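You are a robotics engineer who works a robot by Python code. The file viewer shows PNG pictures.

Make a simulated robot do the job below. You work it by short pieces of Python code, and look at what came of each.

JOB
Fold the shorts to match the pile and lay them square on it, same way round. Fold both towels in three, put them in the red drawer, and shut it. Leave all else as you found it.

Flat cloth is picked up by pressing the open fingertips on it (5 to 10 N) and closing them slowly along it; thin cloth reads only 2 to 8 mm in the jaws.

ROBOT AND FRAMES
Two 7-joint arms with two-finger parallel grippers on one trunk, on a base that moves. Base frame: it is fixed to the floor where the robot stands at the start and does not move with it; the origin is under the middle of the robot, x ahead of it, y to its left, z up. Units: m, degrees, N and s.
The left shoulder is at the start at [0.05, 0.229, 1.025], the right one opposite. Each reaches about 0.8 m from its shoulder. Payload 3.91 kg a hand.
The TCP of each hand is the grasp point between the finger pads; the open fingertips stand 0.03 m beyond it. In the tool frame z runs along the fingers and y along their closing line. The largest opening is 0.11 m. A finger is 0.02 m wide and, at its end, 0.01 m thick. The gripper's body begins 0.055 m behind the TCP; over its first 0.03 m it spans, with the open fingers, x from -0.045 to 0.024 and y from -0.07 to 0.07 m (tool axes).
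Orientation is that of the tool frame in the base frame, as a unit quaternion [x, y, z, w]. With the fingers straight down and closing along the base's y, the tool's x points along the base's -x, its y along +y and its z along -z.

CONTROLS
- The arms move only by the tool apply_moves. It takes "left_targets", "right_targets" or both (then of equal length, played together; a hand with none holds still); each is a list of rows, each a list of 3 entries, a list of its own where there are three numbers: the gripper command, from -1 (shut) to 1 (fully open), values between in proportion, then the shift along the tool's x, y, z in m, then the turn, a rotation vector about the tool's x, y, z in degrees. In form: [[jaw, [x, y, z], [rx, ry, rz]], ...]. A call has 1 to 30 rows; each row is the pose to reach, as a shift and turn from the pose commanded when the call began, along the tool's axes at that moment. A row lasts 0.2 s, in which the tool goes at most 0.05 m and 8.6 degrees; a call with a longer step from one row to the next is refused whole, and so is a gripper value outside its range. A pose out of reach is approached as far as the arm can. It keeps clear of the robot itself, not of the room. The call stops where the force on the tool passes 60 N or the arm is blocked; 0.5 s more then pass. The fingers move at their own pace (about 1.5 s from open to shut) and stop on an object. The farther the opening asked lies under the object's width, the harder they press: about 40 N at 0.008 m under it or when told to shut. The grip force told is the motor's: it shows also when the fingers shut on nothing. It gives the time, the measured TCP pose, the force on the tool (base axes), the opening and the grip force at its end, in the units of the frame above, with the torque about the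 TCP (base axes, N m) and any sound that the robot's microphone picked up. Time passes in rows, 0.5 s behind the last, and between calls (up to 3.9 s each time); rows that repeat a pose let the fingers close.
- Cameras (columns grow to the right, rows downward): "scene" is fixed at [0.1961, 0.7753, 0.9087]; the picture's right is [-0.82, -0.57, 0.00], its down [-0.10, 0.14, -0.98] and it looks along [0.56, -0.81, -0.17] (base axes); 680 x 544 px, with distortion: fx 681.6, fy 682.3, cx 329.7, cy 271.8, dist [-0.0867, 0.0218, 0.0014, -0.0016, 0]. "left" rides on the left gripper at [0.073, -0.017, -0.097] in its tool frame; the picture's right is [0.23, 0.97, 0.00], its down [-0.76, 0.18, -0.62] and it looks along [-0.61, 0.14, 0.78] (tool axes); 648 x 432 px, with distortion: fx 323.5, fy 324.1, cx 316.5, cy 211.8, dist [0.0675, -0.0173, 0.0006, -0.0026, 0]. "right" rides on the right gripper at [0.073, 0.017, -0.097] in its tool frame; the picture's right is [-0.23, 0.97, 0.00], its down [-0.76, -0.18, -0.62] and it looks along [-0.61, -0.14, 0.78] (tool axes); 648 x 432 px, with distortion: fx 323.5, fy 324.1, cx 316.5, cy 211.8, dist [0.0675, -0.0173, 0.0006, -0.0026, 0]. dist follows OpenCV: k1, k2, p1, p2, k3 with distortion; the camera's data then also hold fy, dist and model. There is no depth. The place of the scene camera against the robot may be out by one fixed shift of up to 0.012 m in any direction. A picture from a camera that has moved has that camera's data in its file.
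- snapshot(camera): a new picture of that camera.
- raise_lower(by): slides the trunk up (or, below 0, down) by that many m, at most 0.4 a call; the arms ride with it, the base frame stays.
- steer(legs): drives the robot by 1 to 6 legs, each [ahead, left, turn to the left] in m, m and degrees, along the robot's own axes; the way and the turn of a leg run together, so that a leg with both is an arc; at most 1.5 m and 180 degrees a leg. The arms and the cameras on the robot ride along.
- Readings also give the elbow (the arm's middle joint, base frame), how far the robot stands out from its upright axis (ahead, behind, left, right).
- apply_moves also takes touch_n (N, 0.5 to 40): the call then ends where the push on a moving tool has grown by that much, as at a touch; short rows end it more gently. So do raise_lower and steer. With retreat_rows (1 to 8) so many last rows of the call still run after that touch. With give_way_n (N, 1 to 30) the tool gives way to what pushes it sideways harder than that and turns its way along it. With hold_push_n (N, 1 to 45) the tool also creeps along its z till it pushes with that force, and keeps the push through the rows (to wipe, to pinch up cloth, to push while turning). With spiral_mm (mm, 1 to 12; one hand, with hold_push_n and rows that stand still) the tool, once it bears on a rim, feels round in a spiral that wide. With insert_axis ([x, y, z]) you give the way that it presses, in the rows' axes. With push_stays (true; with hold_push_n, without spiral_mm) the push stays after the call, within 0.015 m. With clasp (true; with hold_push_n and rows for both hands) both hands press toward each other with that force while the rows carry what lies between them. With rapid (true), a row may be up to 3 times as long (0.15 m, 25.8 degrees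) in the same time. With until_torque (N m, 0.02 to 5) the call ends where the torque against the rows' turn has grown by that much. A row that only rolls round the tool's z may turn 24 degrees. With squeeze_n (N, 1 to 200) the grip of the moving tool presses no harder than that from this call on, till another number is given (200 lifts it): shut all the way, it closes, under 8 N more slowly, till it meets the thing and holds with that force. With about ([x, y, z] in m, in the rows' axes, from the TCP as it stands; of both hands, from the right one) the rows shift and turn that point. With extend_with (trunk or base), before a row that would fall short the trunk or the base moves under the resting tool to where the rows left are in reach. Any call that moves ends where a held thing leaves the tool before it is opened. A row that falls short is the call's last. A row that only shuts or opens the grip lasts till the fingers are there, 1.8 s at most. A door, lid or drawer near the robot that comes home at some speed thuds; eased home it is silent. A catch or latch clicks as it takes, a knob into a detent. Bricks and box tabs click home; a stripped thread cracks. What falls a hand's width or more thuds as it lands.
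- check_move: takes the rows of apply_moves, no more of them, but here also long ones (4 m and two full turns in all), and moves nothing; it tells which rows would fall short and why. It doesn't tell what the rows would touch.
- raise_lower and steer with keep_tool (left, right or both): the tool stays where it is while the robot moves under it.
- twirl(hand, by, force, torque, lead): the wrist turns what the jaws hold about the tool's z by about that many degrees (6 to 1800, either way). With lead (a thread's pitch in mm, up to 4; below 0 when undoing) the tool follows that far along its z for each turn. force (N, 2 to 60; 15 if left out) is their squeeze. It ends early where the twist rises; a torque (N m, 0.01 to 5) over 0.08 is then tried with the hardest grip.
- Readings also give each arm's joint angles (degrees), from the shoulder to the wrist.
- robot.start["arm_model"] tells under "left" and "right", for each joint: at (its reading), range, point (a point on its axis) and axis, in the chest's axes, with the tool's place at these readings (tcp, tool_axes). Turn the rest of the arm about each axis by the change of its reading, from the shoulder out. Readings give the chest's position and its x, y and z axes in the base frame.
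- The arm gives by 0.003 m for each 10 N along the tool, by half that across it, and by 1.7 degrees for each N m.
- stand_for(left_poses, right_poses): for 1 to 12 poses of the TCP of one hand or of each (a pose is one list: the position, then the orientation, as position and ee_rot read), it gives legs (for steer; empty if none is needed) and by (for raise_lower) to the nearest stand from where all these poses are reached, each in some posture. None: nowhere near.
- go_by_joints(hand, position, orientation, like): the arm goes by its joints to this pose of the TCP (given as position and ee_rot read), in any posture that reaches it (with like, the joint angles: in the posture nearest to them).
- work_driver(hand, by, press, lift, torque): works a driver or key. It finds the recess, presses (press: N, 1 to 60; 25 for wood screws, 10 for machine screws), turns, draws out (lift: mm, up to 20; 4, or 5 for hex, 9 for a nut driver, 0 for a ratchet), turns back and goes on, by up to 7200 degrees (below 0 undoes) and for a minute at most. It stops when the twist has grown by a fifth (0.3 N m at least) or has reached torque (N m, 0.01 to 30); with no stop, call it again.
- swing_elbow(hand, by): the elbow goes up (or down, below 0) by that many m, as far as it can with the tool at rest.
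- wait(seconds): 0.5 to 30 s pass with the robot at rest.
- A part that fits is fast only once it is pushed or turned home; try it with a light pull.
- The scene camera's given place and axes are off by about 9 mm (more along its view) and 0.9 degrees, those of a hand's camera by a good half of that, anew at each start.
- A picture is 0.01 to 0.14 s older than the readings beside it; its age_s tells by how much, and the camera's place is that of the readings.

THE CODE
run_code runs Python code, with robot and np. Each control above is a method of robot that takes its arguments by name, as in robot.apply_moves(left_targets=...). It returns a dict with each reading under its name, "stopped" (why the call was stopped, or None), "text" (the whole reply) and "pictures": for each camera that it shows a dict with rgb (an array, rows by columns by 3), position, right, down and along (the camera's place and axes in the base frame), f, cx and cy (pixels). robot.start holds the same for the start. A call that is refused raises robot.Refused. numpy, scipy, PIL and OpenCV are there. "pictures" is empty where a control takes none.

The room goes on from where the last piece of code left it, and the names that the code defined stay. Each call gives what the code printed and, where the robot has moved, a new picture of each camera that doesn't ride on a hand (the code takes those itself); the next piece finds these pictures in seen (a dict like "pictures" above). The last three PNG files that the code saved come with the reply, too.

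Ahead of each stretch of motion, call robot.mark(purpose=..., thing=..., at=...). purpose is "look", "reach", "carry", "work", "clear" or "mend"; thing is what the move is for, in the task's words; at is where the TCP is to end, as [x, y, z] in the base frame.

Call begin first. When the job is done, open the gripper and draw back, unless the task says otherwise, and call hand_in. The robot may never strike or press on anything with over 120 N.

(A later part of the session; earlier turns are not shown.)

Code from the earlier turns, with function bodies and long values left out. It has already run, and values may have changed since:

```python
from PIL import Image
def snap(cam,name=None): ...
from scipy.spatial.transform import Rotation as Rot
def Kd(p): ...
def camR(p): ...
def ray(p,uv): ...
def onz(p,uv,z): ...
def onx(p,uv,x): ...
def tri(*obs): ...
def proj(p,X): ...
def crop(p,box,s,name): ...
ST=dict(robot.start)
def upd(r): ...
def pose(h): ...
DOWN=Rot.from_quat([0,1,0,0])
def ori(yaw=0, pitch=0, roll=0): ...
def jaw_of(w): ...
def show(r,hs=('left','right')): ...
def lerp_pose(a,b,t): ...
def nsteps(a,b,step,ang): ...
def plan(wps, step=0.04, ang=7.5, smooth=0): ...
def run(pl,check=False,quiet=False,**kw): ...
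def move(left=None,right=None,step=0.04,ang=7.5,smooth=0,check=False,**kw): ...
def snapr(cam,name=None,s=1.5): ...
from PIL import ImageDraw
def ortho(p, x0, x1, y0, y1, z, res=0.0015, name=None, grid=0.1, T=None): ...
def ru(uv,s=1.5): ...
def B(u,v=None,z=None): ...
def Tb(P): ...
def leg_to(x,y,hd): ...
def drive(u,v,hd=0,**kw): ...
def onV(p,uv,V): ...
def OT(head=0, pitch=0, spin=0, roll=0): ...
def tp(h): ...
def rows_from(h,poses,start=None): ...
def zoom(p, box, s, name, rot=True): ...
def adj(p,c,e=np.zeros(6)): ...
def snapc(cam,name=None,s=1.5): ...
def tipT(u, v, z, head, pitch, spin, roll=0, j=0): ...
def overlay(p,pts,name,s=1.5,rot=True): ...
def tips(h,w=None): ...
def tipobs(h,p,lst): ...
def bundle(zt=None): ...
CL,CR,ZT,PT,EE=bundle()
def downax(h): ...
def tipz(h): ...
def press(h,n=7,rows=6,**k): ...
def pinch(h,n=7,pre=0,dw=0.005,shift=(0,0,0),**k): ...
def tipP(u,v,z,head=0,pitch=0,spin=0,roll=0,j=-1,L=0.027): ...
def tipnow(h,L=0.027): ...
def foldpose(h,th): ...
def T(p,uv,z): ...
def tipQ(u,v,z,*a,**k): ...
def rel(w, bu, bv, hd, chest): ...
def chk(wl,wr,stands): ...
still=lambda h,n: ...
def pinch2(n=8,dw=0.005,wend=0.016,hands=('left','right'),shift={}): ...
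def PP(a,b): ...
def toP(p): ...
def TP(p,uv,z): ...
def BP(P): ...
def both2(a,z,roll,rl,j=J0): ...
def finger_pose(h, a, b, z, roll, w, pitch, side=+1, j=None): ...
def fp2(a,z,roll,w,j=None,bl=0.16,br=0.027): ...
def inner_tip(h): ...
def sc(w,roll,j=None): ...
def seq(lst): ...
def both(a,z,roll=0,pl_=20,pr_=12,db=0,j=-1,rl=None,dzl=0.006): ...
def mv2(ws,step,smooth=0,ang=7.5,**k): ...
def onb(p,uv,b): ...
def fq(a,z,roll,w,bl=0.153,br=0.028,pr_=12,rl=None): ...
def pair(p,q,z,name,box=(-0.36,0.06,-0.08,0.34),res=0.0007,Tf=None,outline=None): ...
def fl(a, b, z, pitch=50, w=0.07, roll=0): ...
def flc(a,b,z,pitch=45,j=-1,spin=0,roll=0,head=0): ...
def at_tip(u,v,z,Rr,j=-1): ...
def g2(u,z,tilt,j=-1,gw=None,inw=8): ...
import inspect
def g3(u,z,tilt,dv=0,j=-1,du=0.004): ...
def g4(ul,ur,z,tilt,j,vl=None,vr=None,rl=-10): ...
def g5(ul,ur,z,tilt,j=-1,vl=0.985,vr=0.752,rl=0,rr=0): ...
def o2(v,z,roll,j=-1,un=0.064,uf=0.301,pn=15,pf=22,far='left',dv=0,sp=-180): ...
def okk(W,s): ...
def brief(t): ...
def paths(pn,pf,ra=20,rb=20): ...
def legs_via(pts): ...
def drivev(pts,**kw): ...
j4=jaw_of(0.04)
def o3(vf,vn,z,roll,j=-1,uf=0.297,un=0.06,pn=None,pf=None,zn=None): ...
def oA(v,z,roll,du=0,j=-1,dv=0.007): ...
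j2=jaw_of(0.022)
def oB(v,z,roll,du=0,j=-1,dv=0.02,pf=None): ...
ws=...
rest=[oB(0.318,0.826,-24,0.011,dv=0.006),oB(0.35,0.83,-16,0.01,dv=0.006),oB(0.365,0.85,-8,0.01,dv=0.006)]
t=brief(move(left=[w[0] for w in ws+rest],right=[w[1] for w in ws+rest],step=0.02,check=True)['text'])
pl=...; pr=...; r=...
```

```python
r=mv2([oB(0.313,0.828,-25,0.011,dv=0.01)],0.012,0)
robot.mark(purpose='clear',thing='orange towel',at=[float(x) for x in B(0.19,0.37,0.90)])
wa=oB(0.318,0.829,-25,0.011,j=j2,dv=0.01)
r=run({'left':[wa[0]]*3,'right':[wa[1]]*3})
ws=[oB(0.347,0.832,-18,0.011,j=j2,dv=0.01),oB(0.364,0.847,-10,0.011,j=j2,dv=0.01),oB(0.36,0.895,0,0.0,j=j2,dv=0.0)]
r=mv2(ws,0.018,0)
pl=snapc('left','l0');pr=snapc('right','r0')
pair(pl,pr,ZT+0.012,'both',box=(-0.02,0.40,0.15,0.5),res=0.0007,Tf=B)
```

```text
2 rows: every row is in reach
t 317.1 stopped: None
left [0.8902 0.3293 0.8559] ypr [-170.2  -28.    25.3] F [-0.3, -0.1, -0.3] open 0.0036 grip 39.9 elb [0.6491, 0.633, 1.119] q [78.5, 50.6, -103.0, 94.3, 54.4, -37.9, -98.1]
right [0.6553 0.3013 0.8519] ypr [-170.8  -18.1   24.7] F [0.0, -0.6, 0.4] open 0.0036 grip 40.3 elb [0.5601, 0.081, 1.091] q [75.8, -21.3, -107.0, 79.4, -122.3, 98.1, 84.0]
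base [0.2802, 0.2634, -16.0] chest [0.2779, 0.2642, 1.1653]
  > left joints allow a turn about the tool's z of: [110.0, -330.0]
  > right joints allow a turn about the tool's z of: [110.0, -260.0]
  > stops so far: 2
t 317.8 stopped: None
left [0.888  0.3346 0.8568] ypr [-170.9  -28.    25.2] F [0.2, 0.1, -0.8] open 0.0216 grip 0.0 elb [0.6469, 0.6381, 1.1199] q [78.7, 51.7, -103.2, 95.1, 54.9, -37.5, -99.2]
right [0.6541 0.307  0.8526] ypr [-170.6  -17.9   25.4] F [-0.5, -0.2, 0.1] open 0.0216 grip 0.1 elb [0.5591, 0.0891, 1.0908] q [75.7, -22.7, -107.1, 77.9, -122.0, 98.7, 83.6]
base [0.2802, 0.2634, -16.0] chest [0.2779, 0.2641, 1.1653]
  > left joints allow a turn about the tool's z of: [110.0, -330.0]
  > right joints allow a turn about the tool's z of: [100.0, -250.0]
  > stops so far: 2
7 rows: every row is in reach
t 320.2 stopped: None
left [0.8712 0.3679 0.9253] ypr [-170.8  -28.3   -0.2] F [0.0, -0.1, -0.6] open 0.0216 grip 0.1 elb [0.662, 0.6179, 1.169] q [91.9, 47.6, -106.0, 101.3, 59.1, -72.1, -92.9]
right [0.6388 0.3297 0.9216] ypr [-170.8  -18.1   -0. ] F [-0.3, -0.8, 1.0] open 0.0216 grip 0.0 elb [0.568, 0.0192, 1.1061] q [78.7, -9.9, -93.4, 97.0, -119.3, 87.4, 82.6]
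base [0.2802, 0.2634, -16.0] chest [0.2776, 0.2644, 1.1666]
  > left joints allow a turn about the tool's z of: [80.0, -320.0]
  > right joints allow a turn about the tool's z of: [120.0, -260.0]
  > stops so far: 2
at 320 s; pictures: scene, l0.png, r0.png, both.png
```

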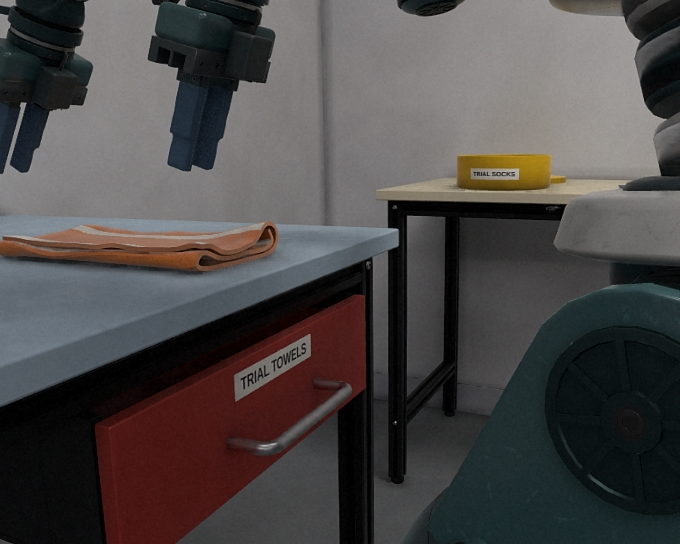

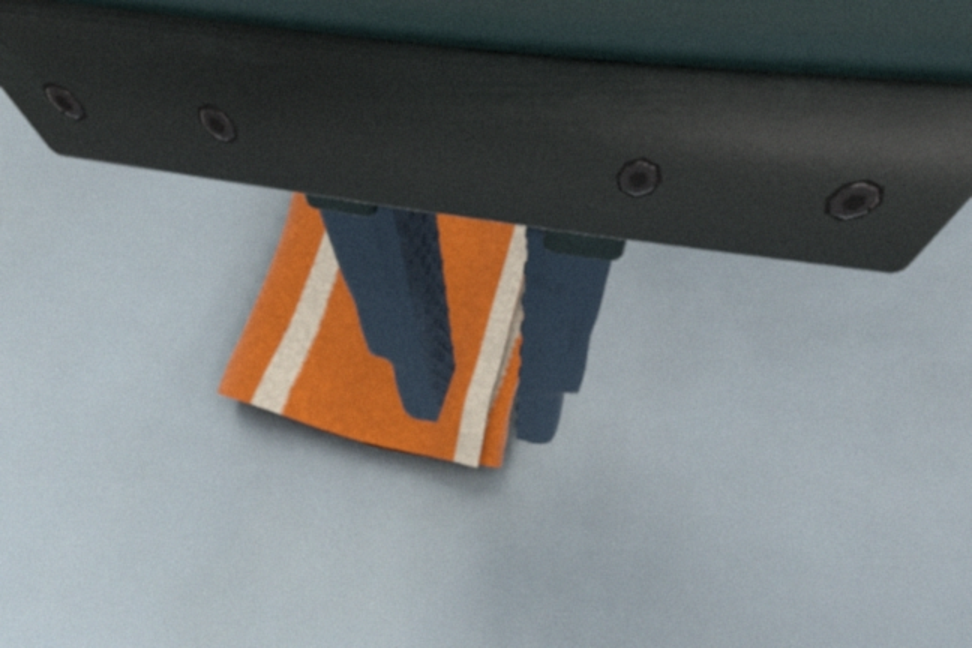

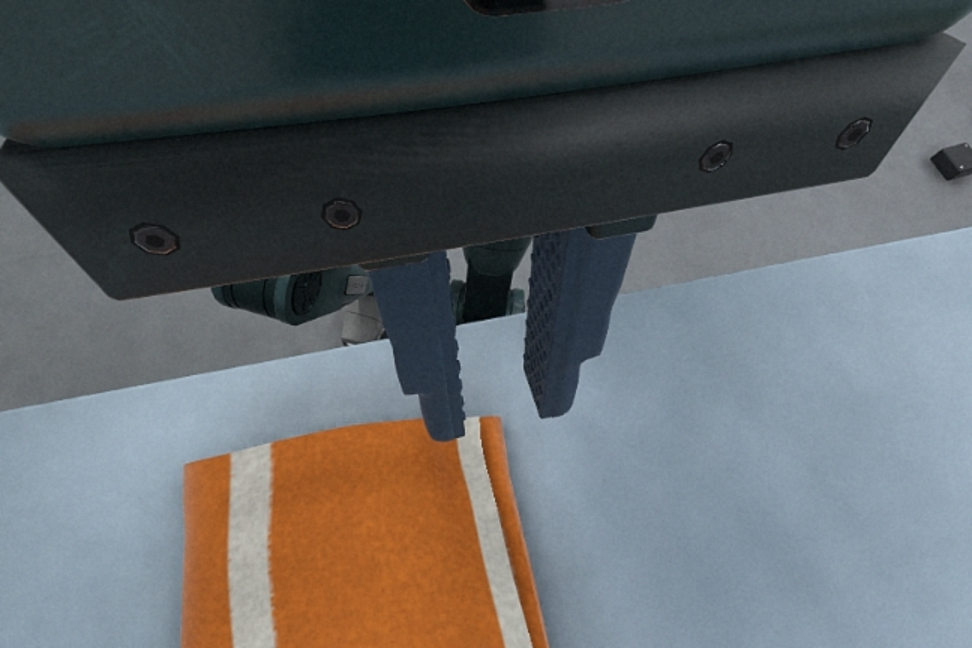

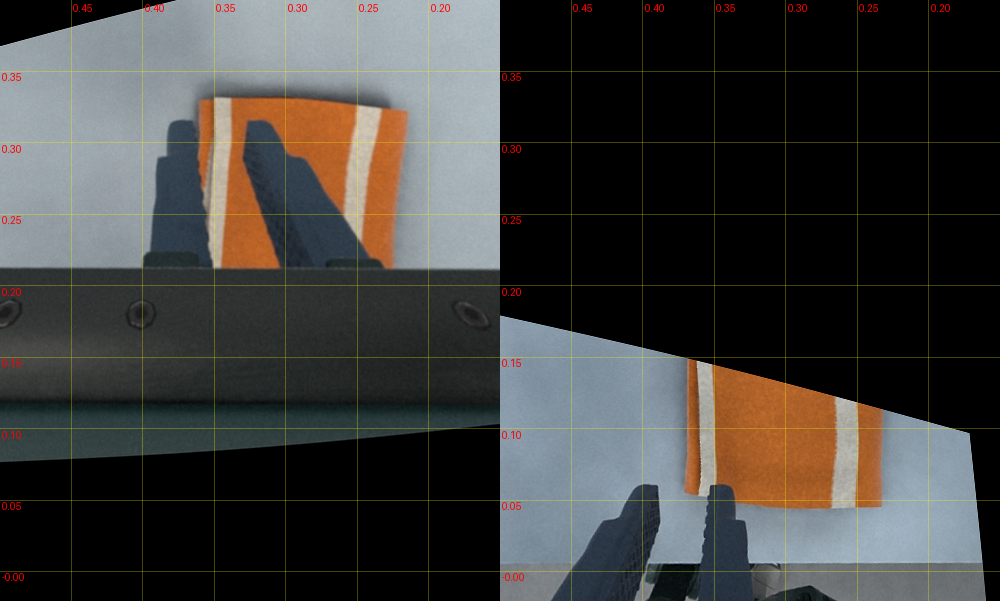

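```python
ps=robot.snapshot(camera='scene')['pictures']['scene']
im=Image.fromarray(ps['rgb'])
im.crop((0,190,330,300)).resize((1320,440),Image.LANCZOS).save('z1.png')
im.crop((80,270,400,544)).resize((1280,1096),Image.LANCZOS).save('z2.png')
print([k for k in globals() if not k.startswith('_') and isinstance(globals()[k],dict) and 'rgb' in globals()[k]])
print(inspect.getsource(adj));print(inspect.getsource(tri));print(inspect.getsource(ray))
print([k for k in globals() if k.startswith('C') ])
```

```text
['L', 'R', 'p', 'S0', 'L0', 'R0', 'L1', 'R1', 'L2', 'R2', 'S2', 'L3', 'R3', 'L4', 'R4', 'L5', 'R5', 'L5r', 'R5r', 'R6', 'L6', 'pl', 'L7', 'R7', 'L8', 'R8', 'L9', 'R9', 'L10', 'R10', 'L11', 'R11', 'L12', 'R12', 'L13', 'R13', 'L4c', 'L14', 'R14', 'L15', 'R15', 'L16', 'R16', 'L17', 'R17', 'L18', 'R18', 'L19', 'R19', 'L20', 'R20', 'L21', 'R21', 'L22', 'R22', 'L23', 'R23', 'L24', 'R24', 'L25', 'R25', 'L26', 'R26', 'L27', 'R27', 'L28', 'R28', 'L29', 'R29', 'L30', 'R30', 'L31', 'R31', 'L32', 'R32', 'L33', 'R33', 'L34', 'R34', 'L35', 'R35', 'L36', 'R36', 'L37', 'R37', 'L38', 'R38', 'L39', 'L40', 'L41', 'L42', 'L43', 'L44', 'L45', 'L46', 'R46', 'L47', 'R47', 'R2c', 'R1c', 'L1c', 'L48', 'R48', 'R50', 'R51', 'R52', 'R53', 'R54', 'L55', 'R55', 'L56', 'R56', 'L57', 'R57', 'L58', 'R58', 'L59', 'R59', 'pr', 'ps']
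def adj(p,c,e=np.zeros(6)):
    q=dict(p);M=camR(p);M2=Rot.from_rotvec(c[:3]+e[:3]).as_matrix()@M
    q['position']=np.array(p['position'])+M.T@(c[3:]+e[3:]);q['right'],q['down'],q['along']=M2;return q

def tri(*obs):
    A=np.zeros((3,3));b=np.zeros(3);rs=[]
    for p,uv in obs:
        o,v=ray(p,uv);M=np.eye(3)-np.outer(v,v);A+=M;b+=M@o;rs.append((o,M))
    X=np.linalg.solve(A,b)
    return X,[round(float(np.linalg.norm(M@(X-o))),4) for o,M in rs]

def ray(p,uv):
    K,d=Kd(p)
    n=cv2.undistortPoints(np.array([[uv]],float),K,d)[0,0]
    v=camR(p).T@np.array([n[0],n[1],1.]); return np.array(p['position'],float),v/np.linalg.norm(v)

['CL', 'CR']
at 320 s; pictures: z1.png, z2.png
```

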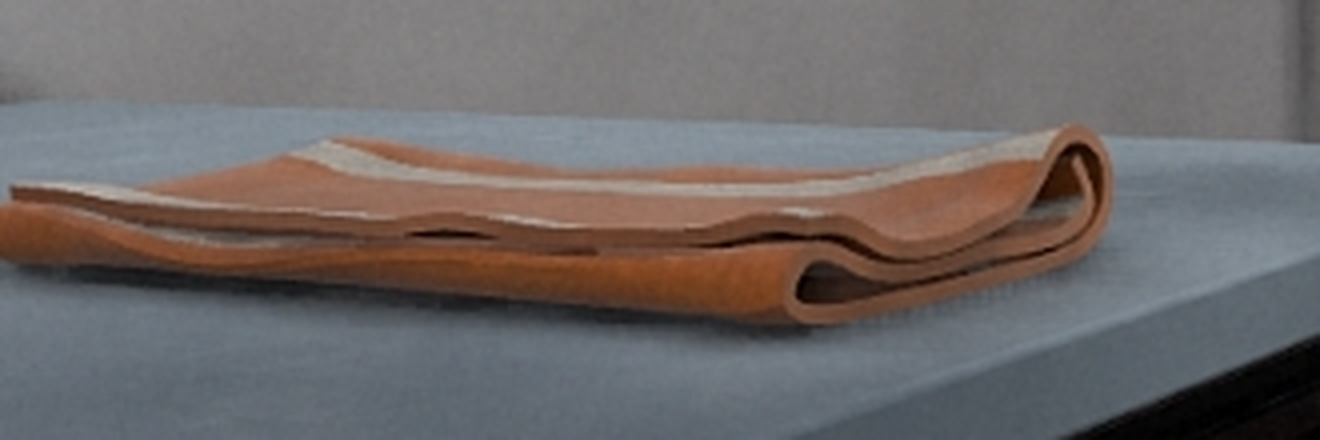

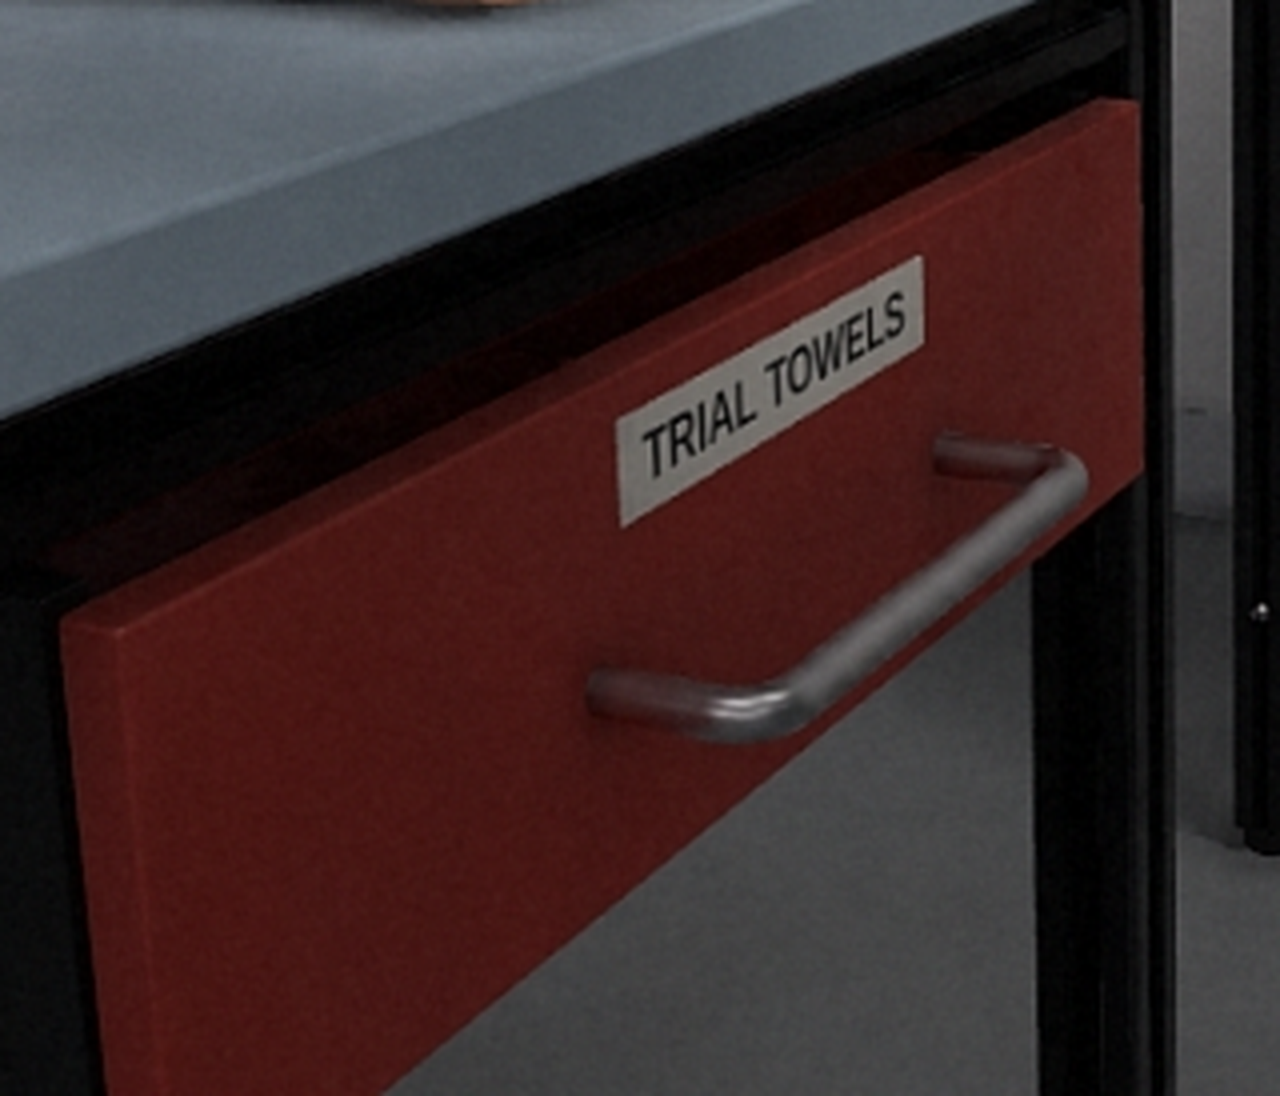

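```python
def fake(h,cur,pos,ypr):
    p0=np.array(ST[h+'_position']);R0_=Rot.from_quat(ST[h+'_ee_rot'])
    Rn=Rot.from_euler('ZYX',[ypr[0],-ypr[1],ypr[2]],degrees=True)*DOWN;D=Rn*R0_.inv()
    q=dict(cur);q['position']=D.apply(np.array(cur['position'])-p0)+np.array(pos)
    for k in('right','down','along'): q[k]=D.apply(cur[k])
    return q
def torobot(q,b):
    D=Rot.from_euler('z',-b[2],degrees=True);q=dict(q);q['position']=D.apply(q['position']-np.array([b[0],b[1],0]))
    for k in('right','down','along'): q[k]=D.apply(q[k])
    return q
a=torobot(fake('right',pr,[0.6275,0.7228,0.9293],[99.4,0,-7.8]),[0.2131,0.7912,17.3])
b=torobot(fake('right',pr,[0.7056,0.0382,0.9306],[67.4,0.4,7.9]),[0.2492,0.3655,-20.4])
print('knee disc',tri((a,ru((160,462))),(b,ru((195,512)))))
print('shin label',tri((a,ru((133,540))),(b,ru((202,571)))))
print('ankle',tri((a,ru((112,604))),(b,ru((212,612)))))
X=tri((a,ru((160,462))),(b,ru((195,512))))[0]
for q,uv in((a,(216,440)),(a,(208,390)),(a,(170,370)),(b,(243,490)),(b,(200,428)),(a,(0,320)),(b,(0,405))):
    print(uv,[np.round(onz(q,ru(uv),z),3) for z in (X[2],0.62,0.72)])
# handle, seen from above in view b
b2=fake('right',pr,[0.7056,0.0382,0.9306],[67.4,0.4,7.9])
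for uv in((198,400),(275,507),(236,453)): print('handle',uv,np.round(T(b2,uv,0.664),3))
for uv in((207,457),(190,431),(270,398),(262,447)):pass
for nm,uv in(('near bend',(80+790/4,270+712/4)),('far bend',(80+1068/4,270+470/4))):
    print(nm,tri((b2,ru((198,400) if nm=='near bend' else (275,507))),(ps,uv)), Tb(tri((b2,ru((198,400) if nm=='near bend' else (275,507))),(ps,uv))[0]))
```

```text
knee disc (array([0.1372, 0.0986, 0.4375]), [0.0005, 0.0005])
shin label (array([0.0635, 0.08  , 0.2962]), [0.0012, 0.0012])
ankle (array([-0.0233,  0.0754,  0.1199]), [0.0003, 0.0003])
(216, 440) [array([0.194, 0.109, 0.438]), array([ 0.237, -0.004,  0.62 ]), array([ 0.261, -0.067,  0.72 ])]
(208, 390) [array([0.188, 0.187, 0.438]), array([0.233, 0.049, 0.62 ]), array([ 0.258, -0.026,  0.72 ])]
(170, 370) [array([0.146, 0.232, 0.438]), array([0.204, 0.081, 0.62 ]), array([ 0.236, -0.003,  0.72 ])]
(243, 490) [array([0.198, 0.106, 0.438]), array([0.301, 0.005, 0.62 ]), array([ 0.358, -0.05 ,  0.72 ])]
(200, 428) [array([0.131, 0.224, 0.438]), array([0.255, 0.087, 0.62 ]), array([0.323, 0.012, 0.72 ])]
(0, 320) [array([-0.046,  0.374,  0.438]), array([0.072, 0.178, 0.62 ]), array([0.136, 0.071, 0.72 ])]
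(0, 405) [array([-0.189,  0.384,  0.438]), array([0.033, 0.198, 0.62 ]), array([0.154, 0.096, 0.72 ])]
handle (198, 400) [-0.038  0.395  0.664]
handle (275, 507) [-0.039  0.248  0.664]
handle (236, 453) [-0.039  0.316  0.664]
near bend (array([0.5399, 0.3526, 0.6602]), [0.0001, 0.0001]) [-0.0391  0.3992  0.6602]
far bend (array([0.5657, 0.2031, 0.665 ]), [0.0009, 0.0009]) [-0.0379  0.2475  0.665 ]
at 320 s; pictures: none, as the robot has not moved
```

```python
sa=torobot(ps,[0.2534,0.3651,-20.4]);sb=torobot(ps,[0.2778,0.2644,-16.0])
for nm,ua,ub in(('pelvis corner',(519,275),(555,240)),('disc top',(603,405),(630,328)),('disc front',(485,520),(546,412)),('hub',(603,541),(629,421)),('hip cover top',(600,345),(640,285)),('pelvis top corner',(546,210),(570,197))):
    print(nm,tri((sa,ua),(sb,ub)))
def tcpQ(u,v,z,*a,j=-1): return (j,B(u,v,z),OT(*a))
HL=lambda D,j=-1,pt=50: tcpQ(-0.048-D,0.345,0.67,0,pt,-270,0,j=j)
def opick(z,pt=42,j=-1,ro=0): return (tipT(0.298,0.30,z,-90,pt,-180,-ro,j=j),tipT(0.078,0.305,z,-90,pt,-180,ro,j=j))
def oplace(u,z,pt=15,j=-1,hw=0.105,vc=0.33): return (tipT(u,vc+hw,z,0,pt,-180,0,j=j),tipT(u,vc-hw,z,0,pt,-180,0,j=j))
midp=(tipT(0.10,0.42,0.92,-45,30,-180,0),tipT(-0.05,0.27,0.92,-45,30,-180,0))
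for s in [(-0.29,0.80,-60,1.166),(-0.29,0.80,-60,1.12),(-0.29,0.80,-60,1.08),(-0.29,0.79,-65,1.10),(-0.28,0.80,-55,1.10)]:
    lp=tipT(0.25,0.42,0.92,-60,30,-180,0)
    W1=[(lp,HL(0.03)),(lp,HL(0)),(lp,HL(0.18)),(lp,HL(0.36))]
    W2=[opick(0.88),opick(0.81),opick(0.9),midp,oplace(-0.26,0.85),oplace(-0.26,0.64),oplace(-0.11,0.64,25)]
    print(s,'drawer:',brief(okk(W1,s)),'| towel:',brief(okk(W2,s)))
```

```text
pelvis corner (array([-0.0212,  0.1485,  0.8614]), [0.0015, 0.0015])
disc top (array([-0.08  ,  0.1761,  0.8302]), [0.001, 0.001])
disc front (array([-0.0585,  0.2059,  0.7909]), [0.0017, 0.0017])
hub (array([-0.0889,  0.1853,  0.7903]), [0.002, 0.002])
hip cover top (array([-0.0928,  0.1992,  0.8559]), [0.0003, 0.0003])
pelvis top corner (array([-0.0078,  0.1144,  0.8836]), [0.0, 0.0])
(-0.29, 0.8, -60, 1.166) drawer: OK | towel: l r1, 2, 3, 4, 6, 7 joint 7 at its end (1  0.033 | r r2 joint 2 at its end (1  0.016
(-0.29, 0.8, -60, 1.12) drawer: OK | towel: l r1, 2, 3, 6 joint 7 at its end (1  0.032
(-0.29, 0.8, -60, 1.08) drawer: OK | towel: l r1, 2, 3, 4, 6 joint 7 at its end (1  0.034
(-0.29, 0.79, -65, 1.1) drawer: OK | towel: l r1, 2, 3 joint 7 at its end (1  0.025 | r r1, 2, 3 joint 2 at its end (1  0.015
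(-0.28, 0.8, -55, 1.1) drawer: OK | towel: l r1, 2, 3, 4, 5, 6, 7 joint 7 at its end (1  0.039
at 320 s; pictures: scene
```

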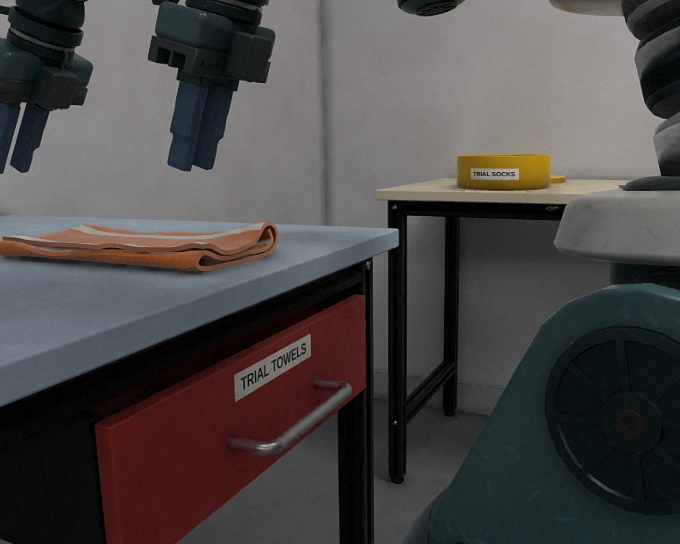

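```python
def opick(z,pl_=26,pr_=22,j=-1,ro=0): return (tipT(0.298,0.30,z,-90,pl_,0,-ro,j=j),tipT(0.078,0.305,z,-90,pr_,-180,ro,j=j))
def oplace(u,z,pt=15,j=-1,hw=0.105,vc=0.33): return (tipT(u,vc+hw,z,0,pt,0,0,j=j),tipT(u,vc-hw,z,0,pt,-180,0,j=j))
midp=(tipT(0.10,0.42,0.92,-45,20,0,0),tipT(-0.05,0.27,0.92,-45,20,-180,0))
def gpick(z,j=-1,pt=22): return (tipT(0.275,0.98,z,0,pt,0,0,j=j),tipT(0.275,0.765,z,0,pt,-180,0,j=j))
for s in [(-0.24,0.78,-60,1.166),(-0.24,0.78,-60,1.12),(-0.24,0.78,-55,1.12),(-0.23,0.78,-50,1.12),(-0.24,0.77,-65,1.12)]:
    lp=opick(0.9)[0]
    W1=[(lp,HL(0.03)),(lp,HL(0)),(lp,HL(0.18)),(lp,HL(0.36))]
    W2=[opick(0.88),opick(0.81),opick(0.9),midp,oplace(-0.12,0.85),oplace(-0.10,0.64,22),oplace(-0.26,0.64,0)]
    print(s,'drawer:',brief(okk(W1,s)),'| towel:',brief(okk(W2,s)))
for s in [(-0.24,0.78,-10,1.12),(-0.24,0.78,-20,1.12),(-0.24,0.78,-30,1.12),(-0.24,0.78,-20,1.166)]:
    print(s,'green',brief(okk([opick(0.9),gpick(0.9),gpick(0.81)],s)))
```

```text
(-0.24, 0.78, -60, 1.166) drawer: OK | towel: l r7 the arm would meet the 0.05
(-0.24, 0.78, -60, 1.12) drawer: OK | towel: l r7 the arm would meet the 0.014
(-0.24, 0.78, -55, 1.12) drawer: OK | towel: l r7 the arm would meet the 0.072
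(-0.23, 0.78, -50, 1.12) drawer: OK | towel: l r7 the arm would meet the 0.157
(-0.24, 0.77, -65, 1.12) drawer: OK | towel: OK
(-0.24, 0.78, -10, 1.12) green l r1, 2 joint 2 at its end (1  0.256
(-0.24, 0.78, -20, 1.12) green l r1, 2 joint 2 at its end (1  0.199
(-0.24, 0.78, -30, 1.12) green l r1, 2 the arm is stretched 0.137 | r r3 joint 2 at its end (1  0.055
(-0.24, 0.78, -20, 1.166) green l r1, 2 joint 2 at its end (1  0.201
at 320 s; pictures: scene
```

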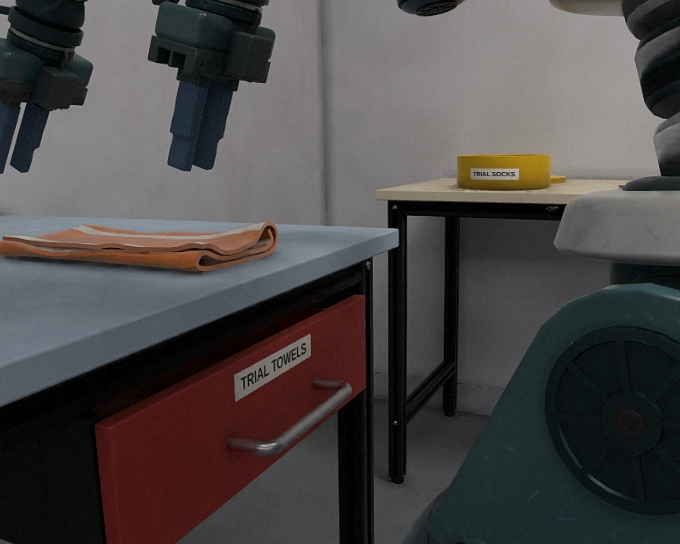

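```python
robot.mark(purpose='reach',thing='red drawer: handle',at=[float(x) for x in B(-0.048,0.345,0.67)])
drivev([(-0.245,0.775,-65)])
print(tipnow('left'),tipnow('right'))
j5=jaw_of(0.055);jh=jaw_of(0.036)
wl=[tipT(0.28,0.38,0.92,-45,26,-90,0,j=j5),tipT(0.298,0.34,0.89,-90,26,0,0,j=j5)]
wr=[tipQ(-0.04,0.43,0.88,0,25,-240,0,j=jh),tcpQ(-0.10,0.345,0.72,0,50,-270,0,j=jh)]
r=move(left=wl,right=wr,step=0.035,smooth=1,check=True)
```

```text
t 323.9 stopped: None
left [0.7928 0.3858 0.9258] ypr [148.9 -28.3  -0.1] F [0.2, 0.0, -0.4] open 0.0216 grip 0.0 elb [0.7951, 0.713, 1.1691] q [91.9, 47.8, -105.9, 101.4, 59.1, -72.1, -93.0]
right [0.5908 0.5063 0.9213] ypr [148.8 -18.3  -0.1] F [-0.8, 0.1, 0.6] open 0.0216 grip 0.1 elb [0.336, 0.3159, 1.1061] q [78.7, -9.9, -93.4, 97.0, -119.2, 87.4, 82.6]
base [0.2716, 0.692, -56.2] chest [0.2732, 0.6901, 1.1665]
  > stops so far: 2
base in table frame [-0.249   0.7775  0.    ] -65.5
[0.2256 0.3828 0.902 ] [0.0424 0.5372 0.8957]
20 rows: every row is in reach
at 324 s; pictures: scene
```

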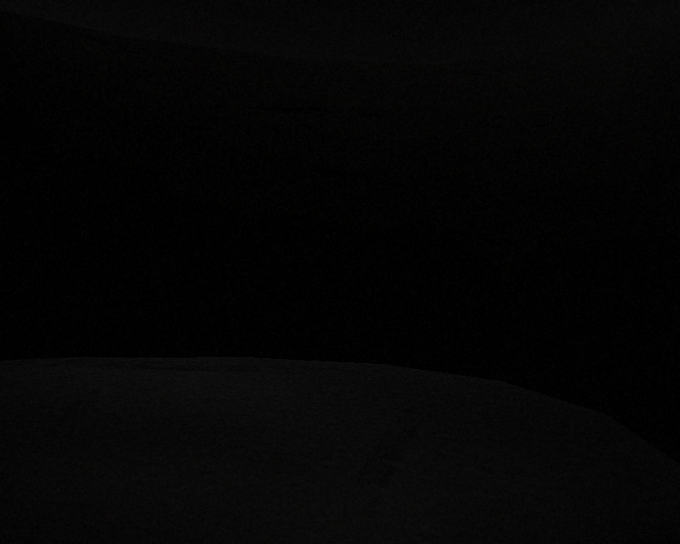

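```python
r=move(left=wl,right=wr,step=0.035,smooth=1)
pl=snapc('left','l0');pr=snapc('right','r0')
def mark_pts(p,pts,name,s=1.5):
    im=Image.fromarray(p['rgb'][::-1,::-1]).resize((972,648),Image.BICUBIC);dr=ImageDraw.Draw(im)
    for P in pts:
        uv=np.array(proj(p,B(*P))).ravel();x=(647-uv[0]+0.5)*s;y=(431-uv[1]+0.5)*s
        dr.ellipse([x-3,y-3,x+3,y+3],outline=(0,255,0))
    im.save(name+'.png')
mark_pts(pr,[(-0.039,v,0.662) for v in(0.25,0.30,0.345,0.40)]+[(0.006,0.247,0.662),(0.006,0.40,0.662),(0.006,0.55,0.735),(0.006,0.55,0.616)],'r0')
```

```text
t 328.3 stopped: None
left [0.881  0.3546 0.9213] ypr [-80.7  26.1  -0.1] F [0.1, 0.1, -0.6] open 0.0556 grip 0.0 elb [0.7939, 0.7279, 1.118] q [76.0, 49.7, -81.1, 73.5, 82.6, -59.5, -1.4]
right [0.4889 0.2902 0.7202] ypr [ 99.1   0.2 -49.8] F [-1.0, -0.6, 2.3] open 0.0369 grip 0.1 elb [0.078, 0.276, 0.9801] q [44.6, 35.6, -87.1, 85.7, -105.7, 16.5, 64.6]
base [0.2717, 0.6923, -56.2] chest [0.2733, 0.6909, 1.1667]
  > left joints allow a turn about the tool's z of: [170.0, -170.0]
  > right joints allow a turn about the tool's z of: [150.0, -310.0]
  > stops so far: 2
at 328 s; pictures: scene, l0.png, r0.png
```

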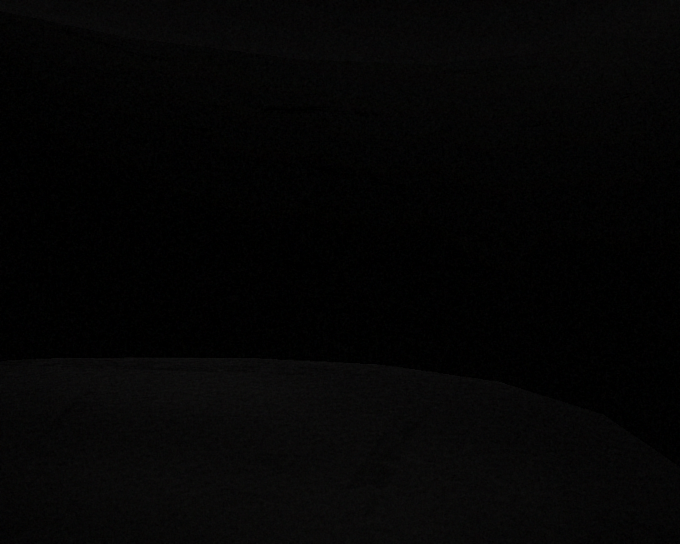

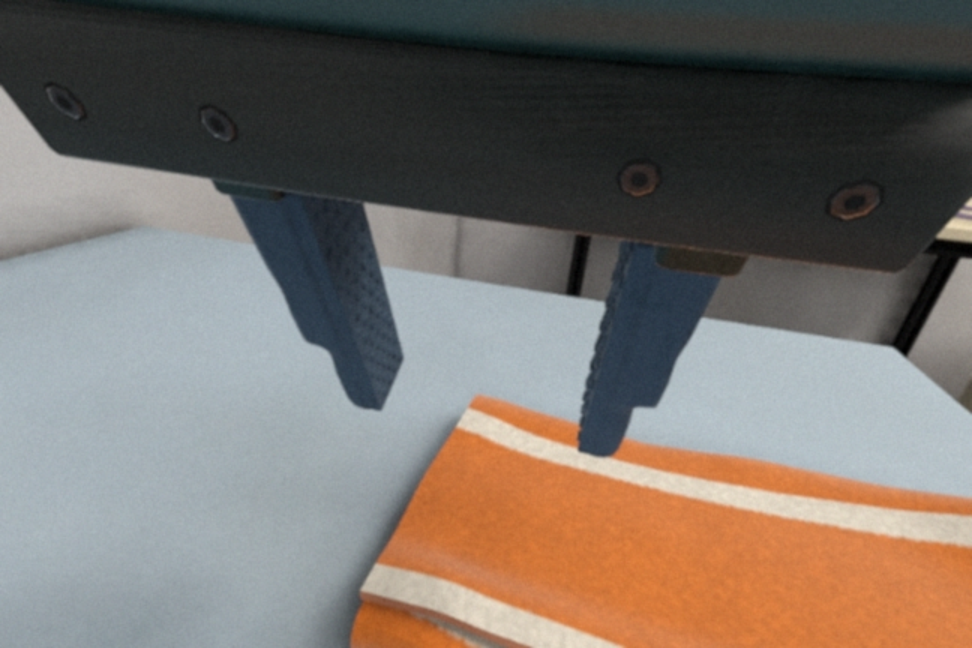

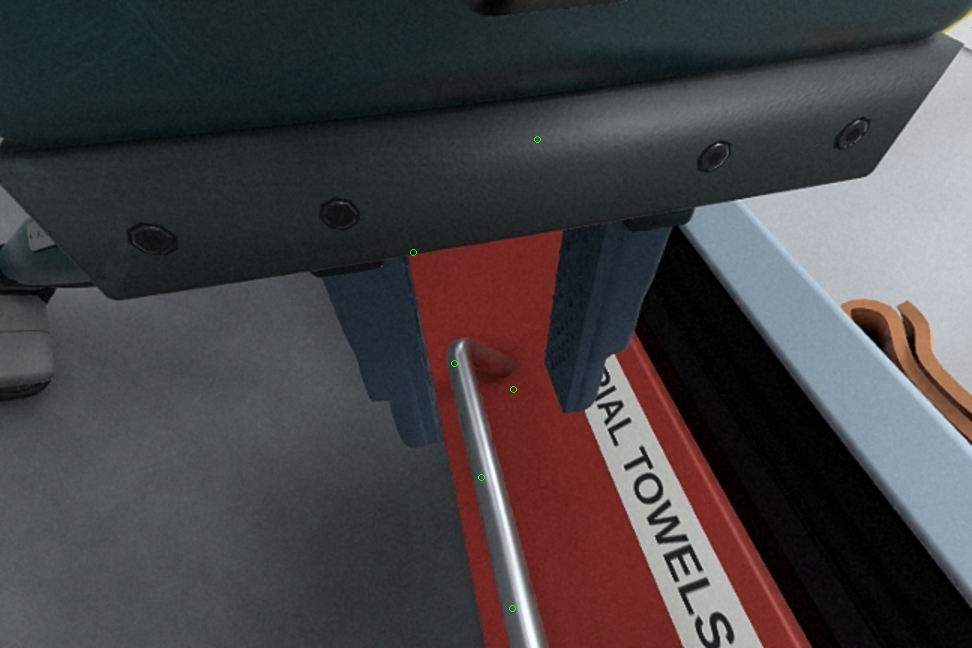

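```python
def HD(D,j=-1,pt=50): return tcpQ(-0.046-D,0.335,0.672,0,pt,-270,0,j=j)
r=move(right=[HD(0,jh)],step=0.018)
pr=snapc('right','r0')
r=run({'right':[HD(0,-1)]*2})
pr=snapc('right','r1')
```

```text
t 329.8 stopped: None
right [0.5431 0.2881 0.6721] ypr [ 99.3  -0.3 -50.1] F [-0.7, -0.8, 2.3] open 0.0369 grip 0.1 elb [0.1431, 0.304, 0.948] q [41.8, 21.4, -84.0, 64.9, -86.8, 16.3, 40.3]
base [0.2716, 0.6923, -56.2] chest [0.2733, 0.6908, 1.1667]
  > right joints allow a turn about the tool's z of: [250.0, -210.0]
  > stops so far: 2
t 330.3 stopped: None
right [0.5426 0.2875 0.6716] ypr [ 99.6   0.2 -49.7] F [-1.5, -0.5, 2.1] open 0.012 grip 30.6 elb [0.1439, 0.3052, 0.9469] q [41.7, 21.2, -83.3, 64.4, -85.4, 17.6, 38.5]
base [0.2717, 0.6923, -56.2] chest [0.2734, 0.6907, 1.1667]
  > right joints allow a turn about the tool's z of: [250.0, -210.0]
  > stops so far: 2
at 330 s; pictures: scene, r0.png, r1.png
```

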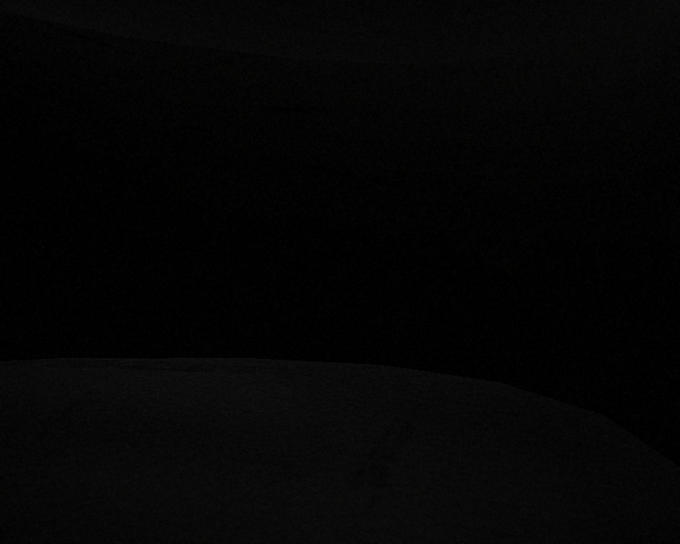

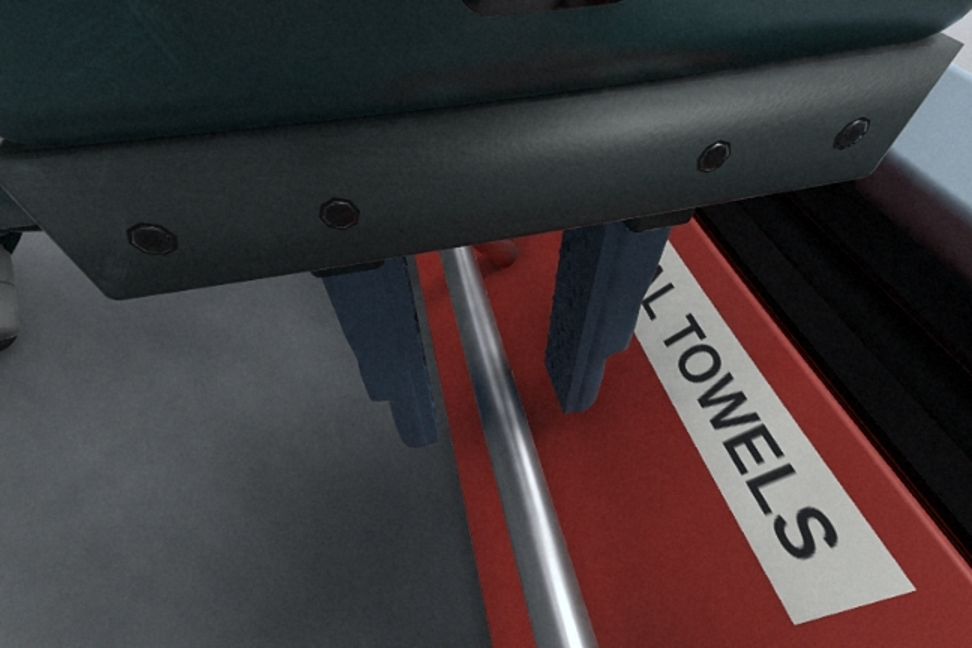

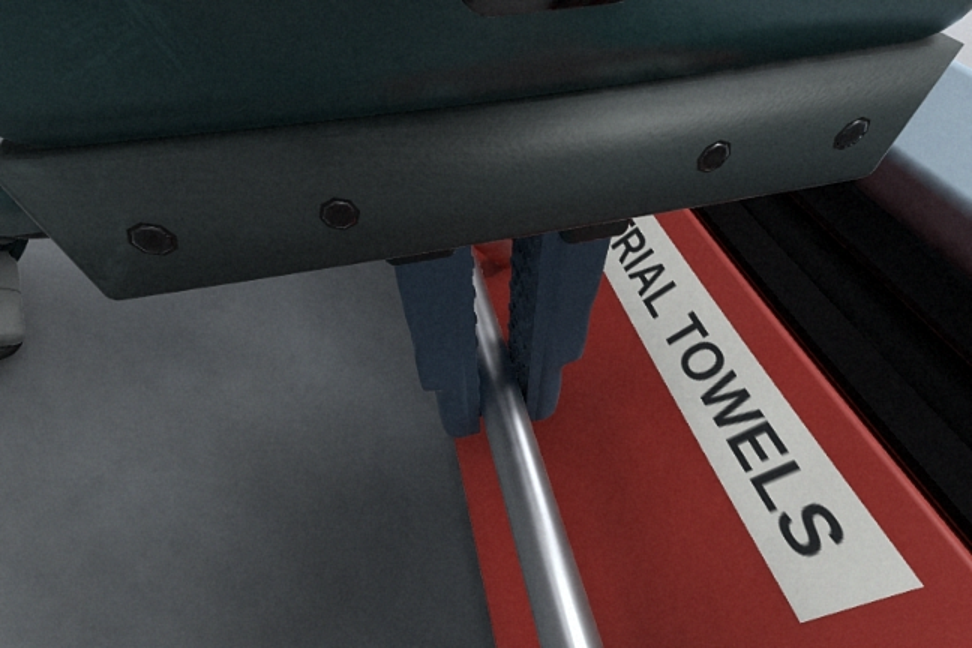

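```python
robot.mark(purpose='work',thing='red drawer: pull open',at=[float(x) for x in B(-0.39,0.335,0.672)])
print(move(right=[HD(0.36)],step=0.014,check=True)['text'][:200])
try:
    r=move(right=[HD(0.26)],step=0.012,touch_n=25,give_way_n=8)
except robot.Refused as e:
    print('refused',e)
print(Tb(ST['right_position']))
pr=snapc('right','r0')
```

```text
26 rows: every row is in reach
every row is in reach
t 341.1 stopped: None
right [0.2889 0.2479 0.6716] ypr [ 99.4  -0.1 -50.2] F [1.6, 0.7, 4.5] open 0.0117 grip 39.4 elb [-0.0589, 0.3399, 0.9809] q [13.5, 54.5, -57.2, 84.4, -57.1, 27.7, -4.3]
base [0.2717, 0.6923, -56.2] chest [0.2734, 0.6911, 1.1667]
  > right joints allow a turn about the tool's z of: [260.0, -170.0]
  > stops so far: 2
[-0.3037  0.3364  0.6716]
at 341 s; pictures: scene, r0.png
```

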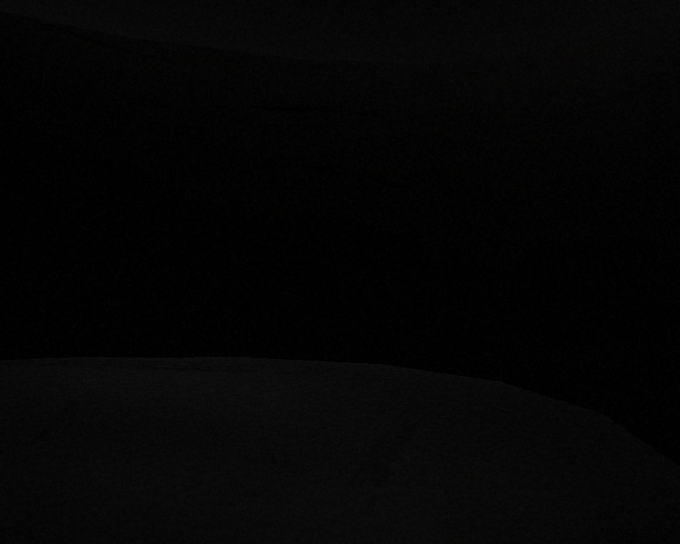

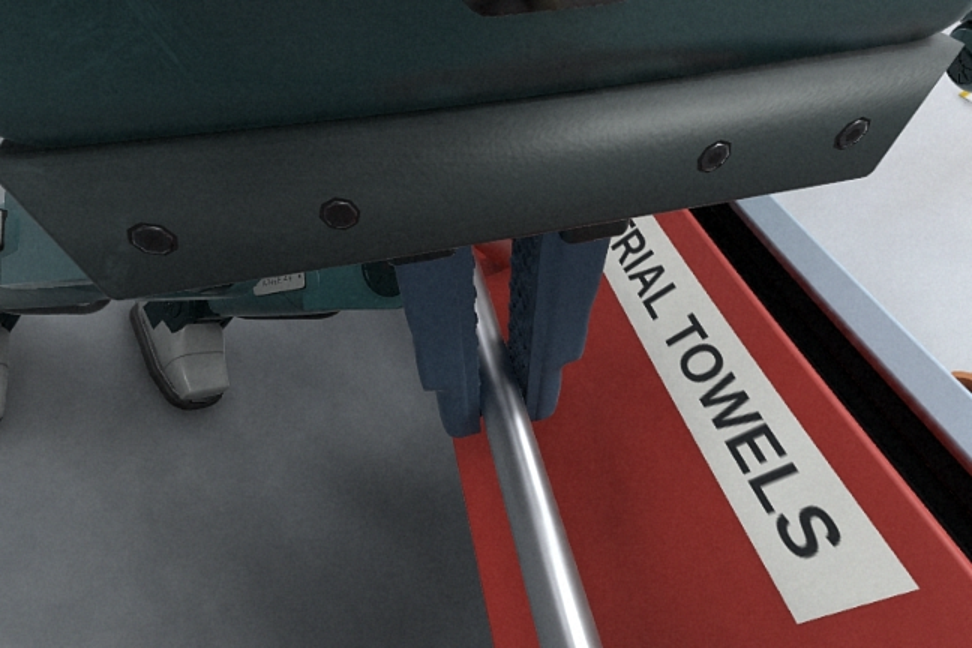

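```python
r=move(right=[tcpQ(-0.046-0.365,0.3368,0.672,0,50,-270,0,j=-1)],step=0.012,touch_n=12,give_way_n=8)
print(Tb(ST['right_position']))
pr=snapc('right','r0')
```

```text
t 345.8 stopped: None
right [0.1817 0.2317 0.6718] ypr [ 99.3  -0.1 -50.3] F [1.0, 0.5, 2.1] open 0.0117 grip 40.6 elb [-0.1039, 0.364, 1.0079] q [-1.2, 61.8, -43.4, 79.9, -41.9, 38.3, -23.9]
base [0.2716, 0.6923, -56.2] chest [0.2734, 0.6909, 1.1667]
  > right joints allow a turn about the tool's z of: [250.0, -160.0]
  > stops so far: 2
[-0.4121  0.3377  0.6718]
at 346 s; pictures: scene, r0.png
```

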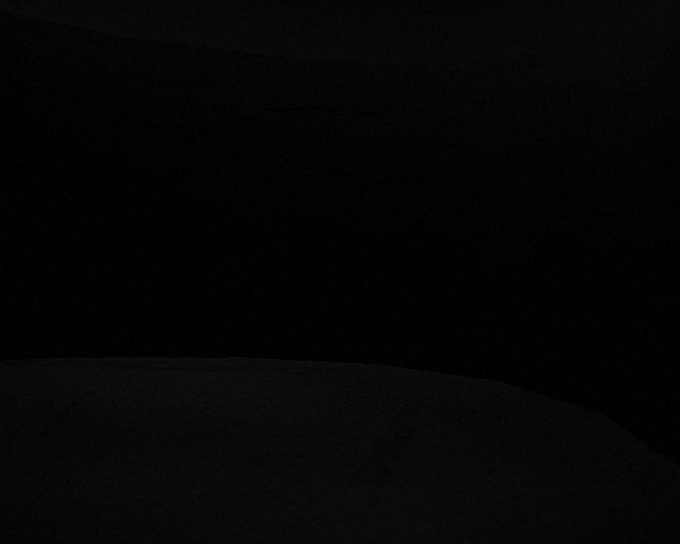

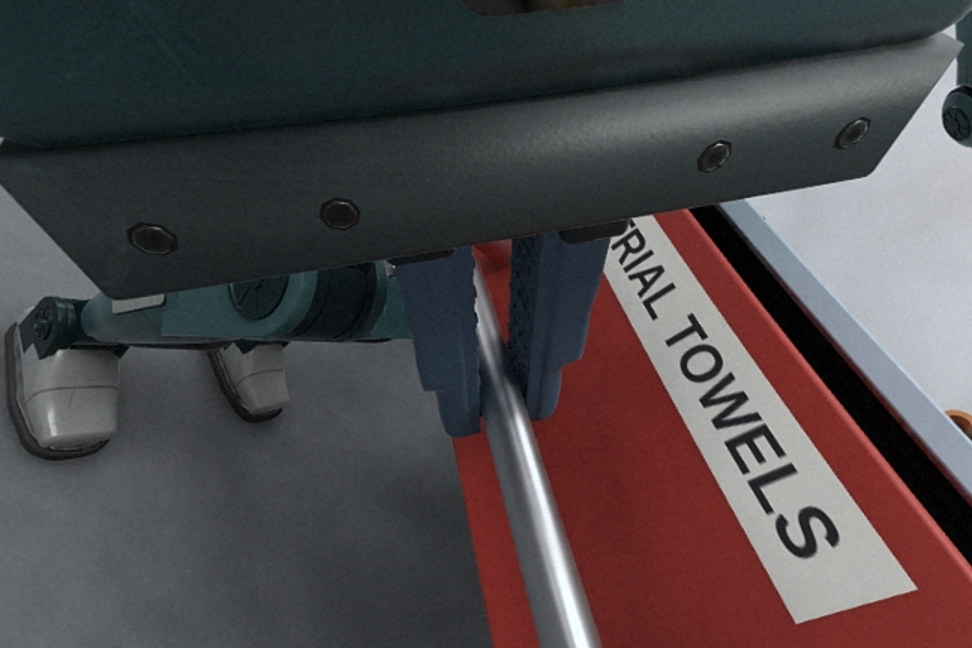

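```python
robot.mark(purpose='clear',thing='red drawer: handle',at=[float(x) for x in B(-0.45,0.337,0.72)])
r=run({'right':[tcpQ(-0.412,0.3375,0.672,0,50,-270,0,j=jh)]*2})
robot.mark(purpose='reach',thing='orange towel: near end',at=[float(x) for x in B(0.078,0.305,0.85)])
wr=[tcpQ(-0.445,0.337,0.705,0,50,-270,0,j=jh),tcpQ(-0.43,0.335,0.82,0,35,-270,0,j=j5),tipT(-0.33,0.32,0.88,-90,8,-180,12,j=j5),tipT(-0.18,0.31,0.91,-90,18,-180,0,j=j5)]
t=move(right=wr,step=0.035,smooth=1,check=True)['text']
if 'every row' in t:
    r=move(right=wr,step=0.035,smooth=1)
    pr=snapc('right','r0');PD=pr
    ortho(pr,-0.45,0.05,0.05,0.6,0.625,0.0008,'od',0.05,T=B)
```

```text
t 346.5 stopped: None
right [0.1813 0.231  0.6717] ypr [ 99.2   0.  -49.7] F [-1.0, -0.5, 2.1] open 0.0356 grip 0.1 elb [-0.1041, 0.3618, 1.0099] q [-0.7, 62.2, -44.0, 80.3, -42.5, 37.9, -22.9]
base [0.2716, 0.6923, -56.2] chest [0.2734, 0.6908, 1.1667]
  > right joints allow a turn about the tool's z of: [250.0, -160.0]
  > stops so far: 2
15 rows: every row is in reach
t 350.0 stopped: None
right [0.4153 0.241  0.942 ] ypr [ 98.9 -17.8  -0.1] F [-0.7, -0.4, 0.2] open 0.0541 grip 0.1 elb [0.1209, 0.232, 1.056] q [64.3, 33.1, -68.2, 112.5, -125.9, 105.8, 93.3]
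base [0.2717, 0.6923, -56.2] chest [0.2733, 0.6908, 1.1661]
  > right joints allow a turn about the tool's z of: [80.0, -280.0]
  > stops so far: 2
at 350 s; pictures: scene, r0.png, od.png
```

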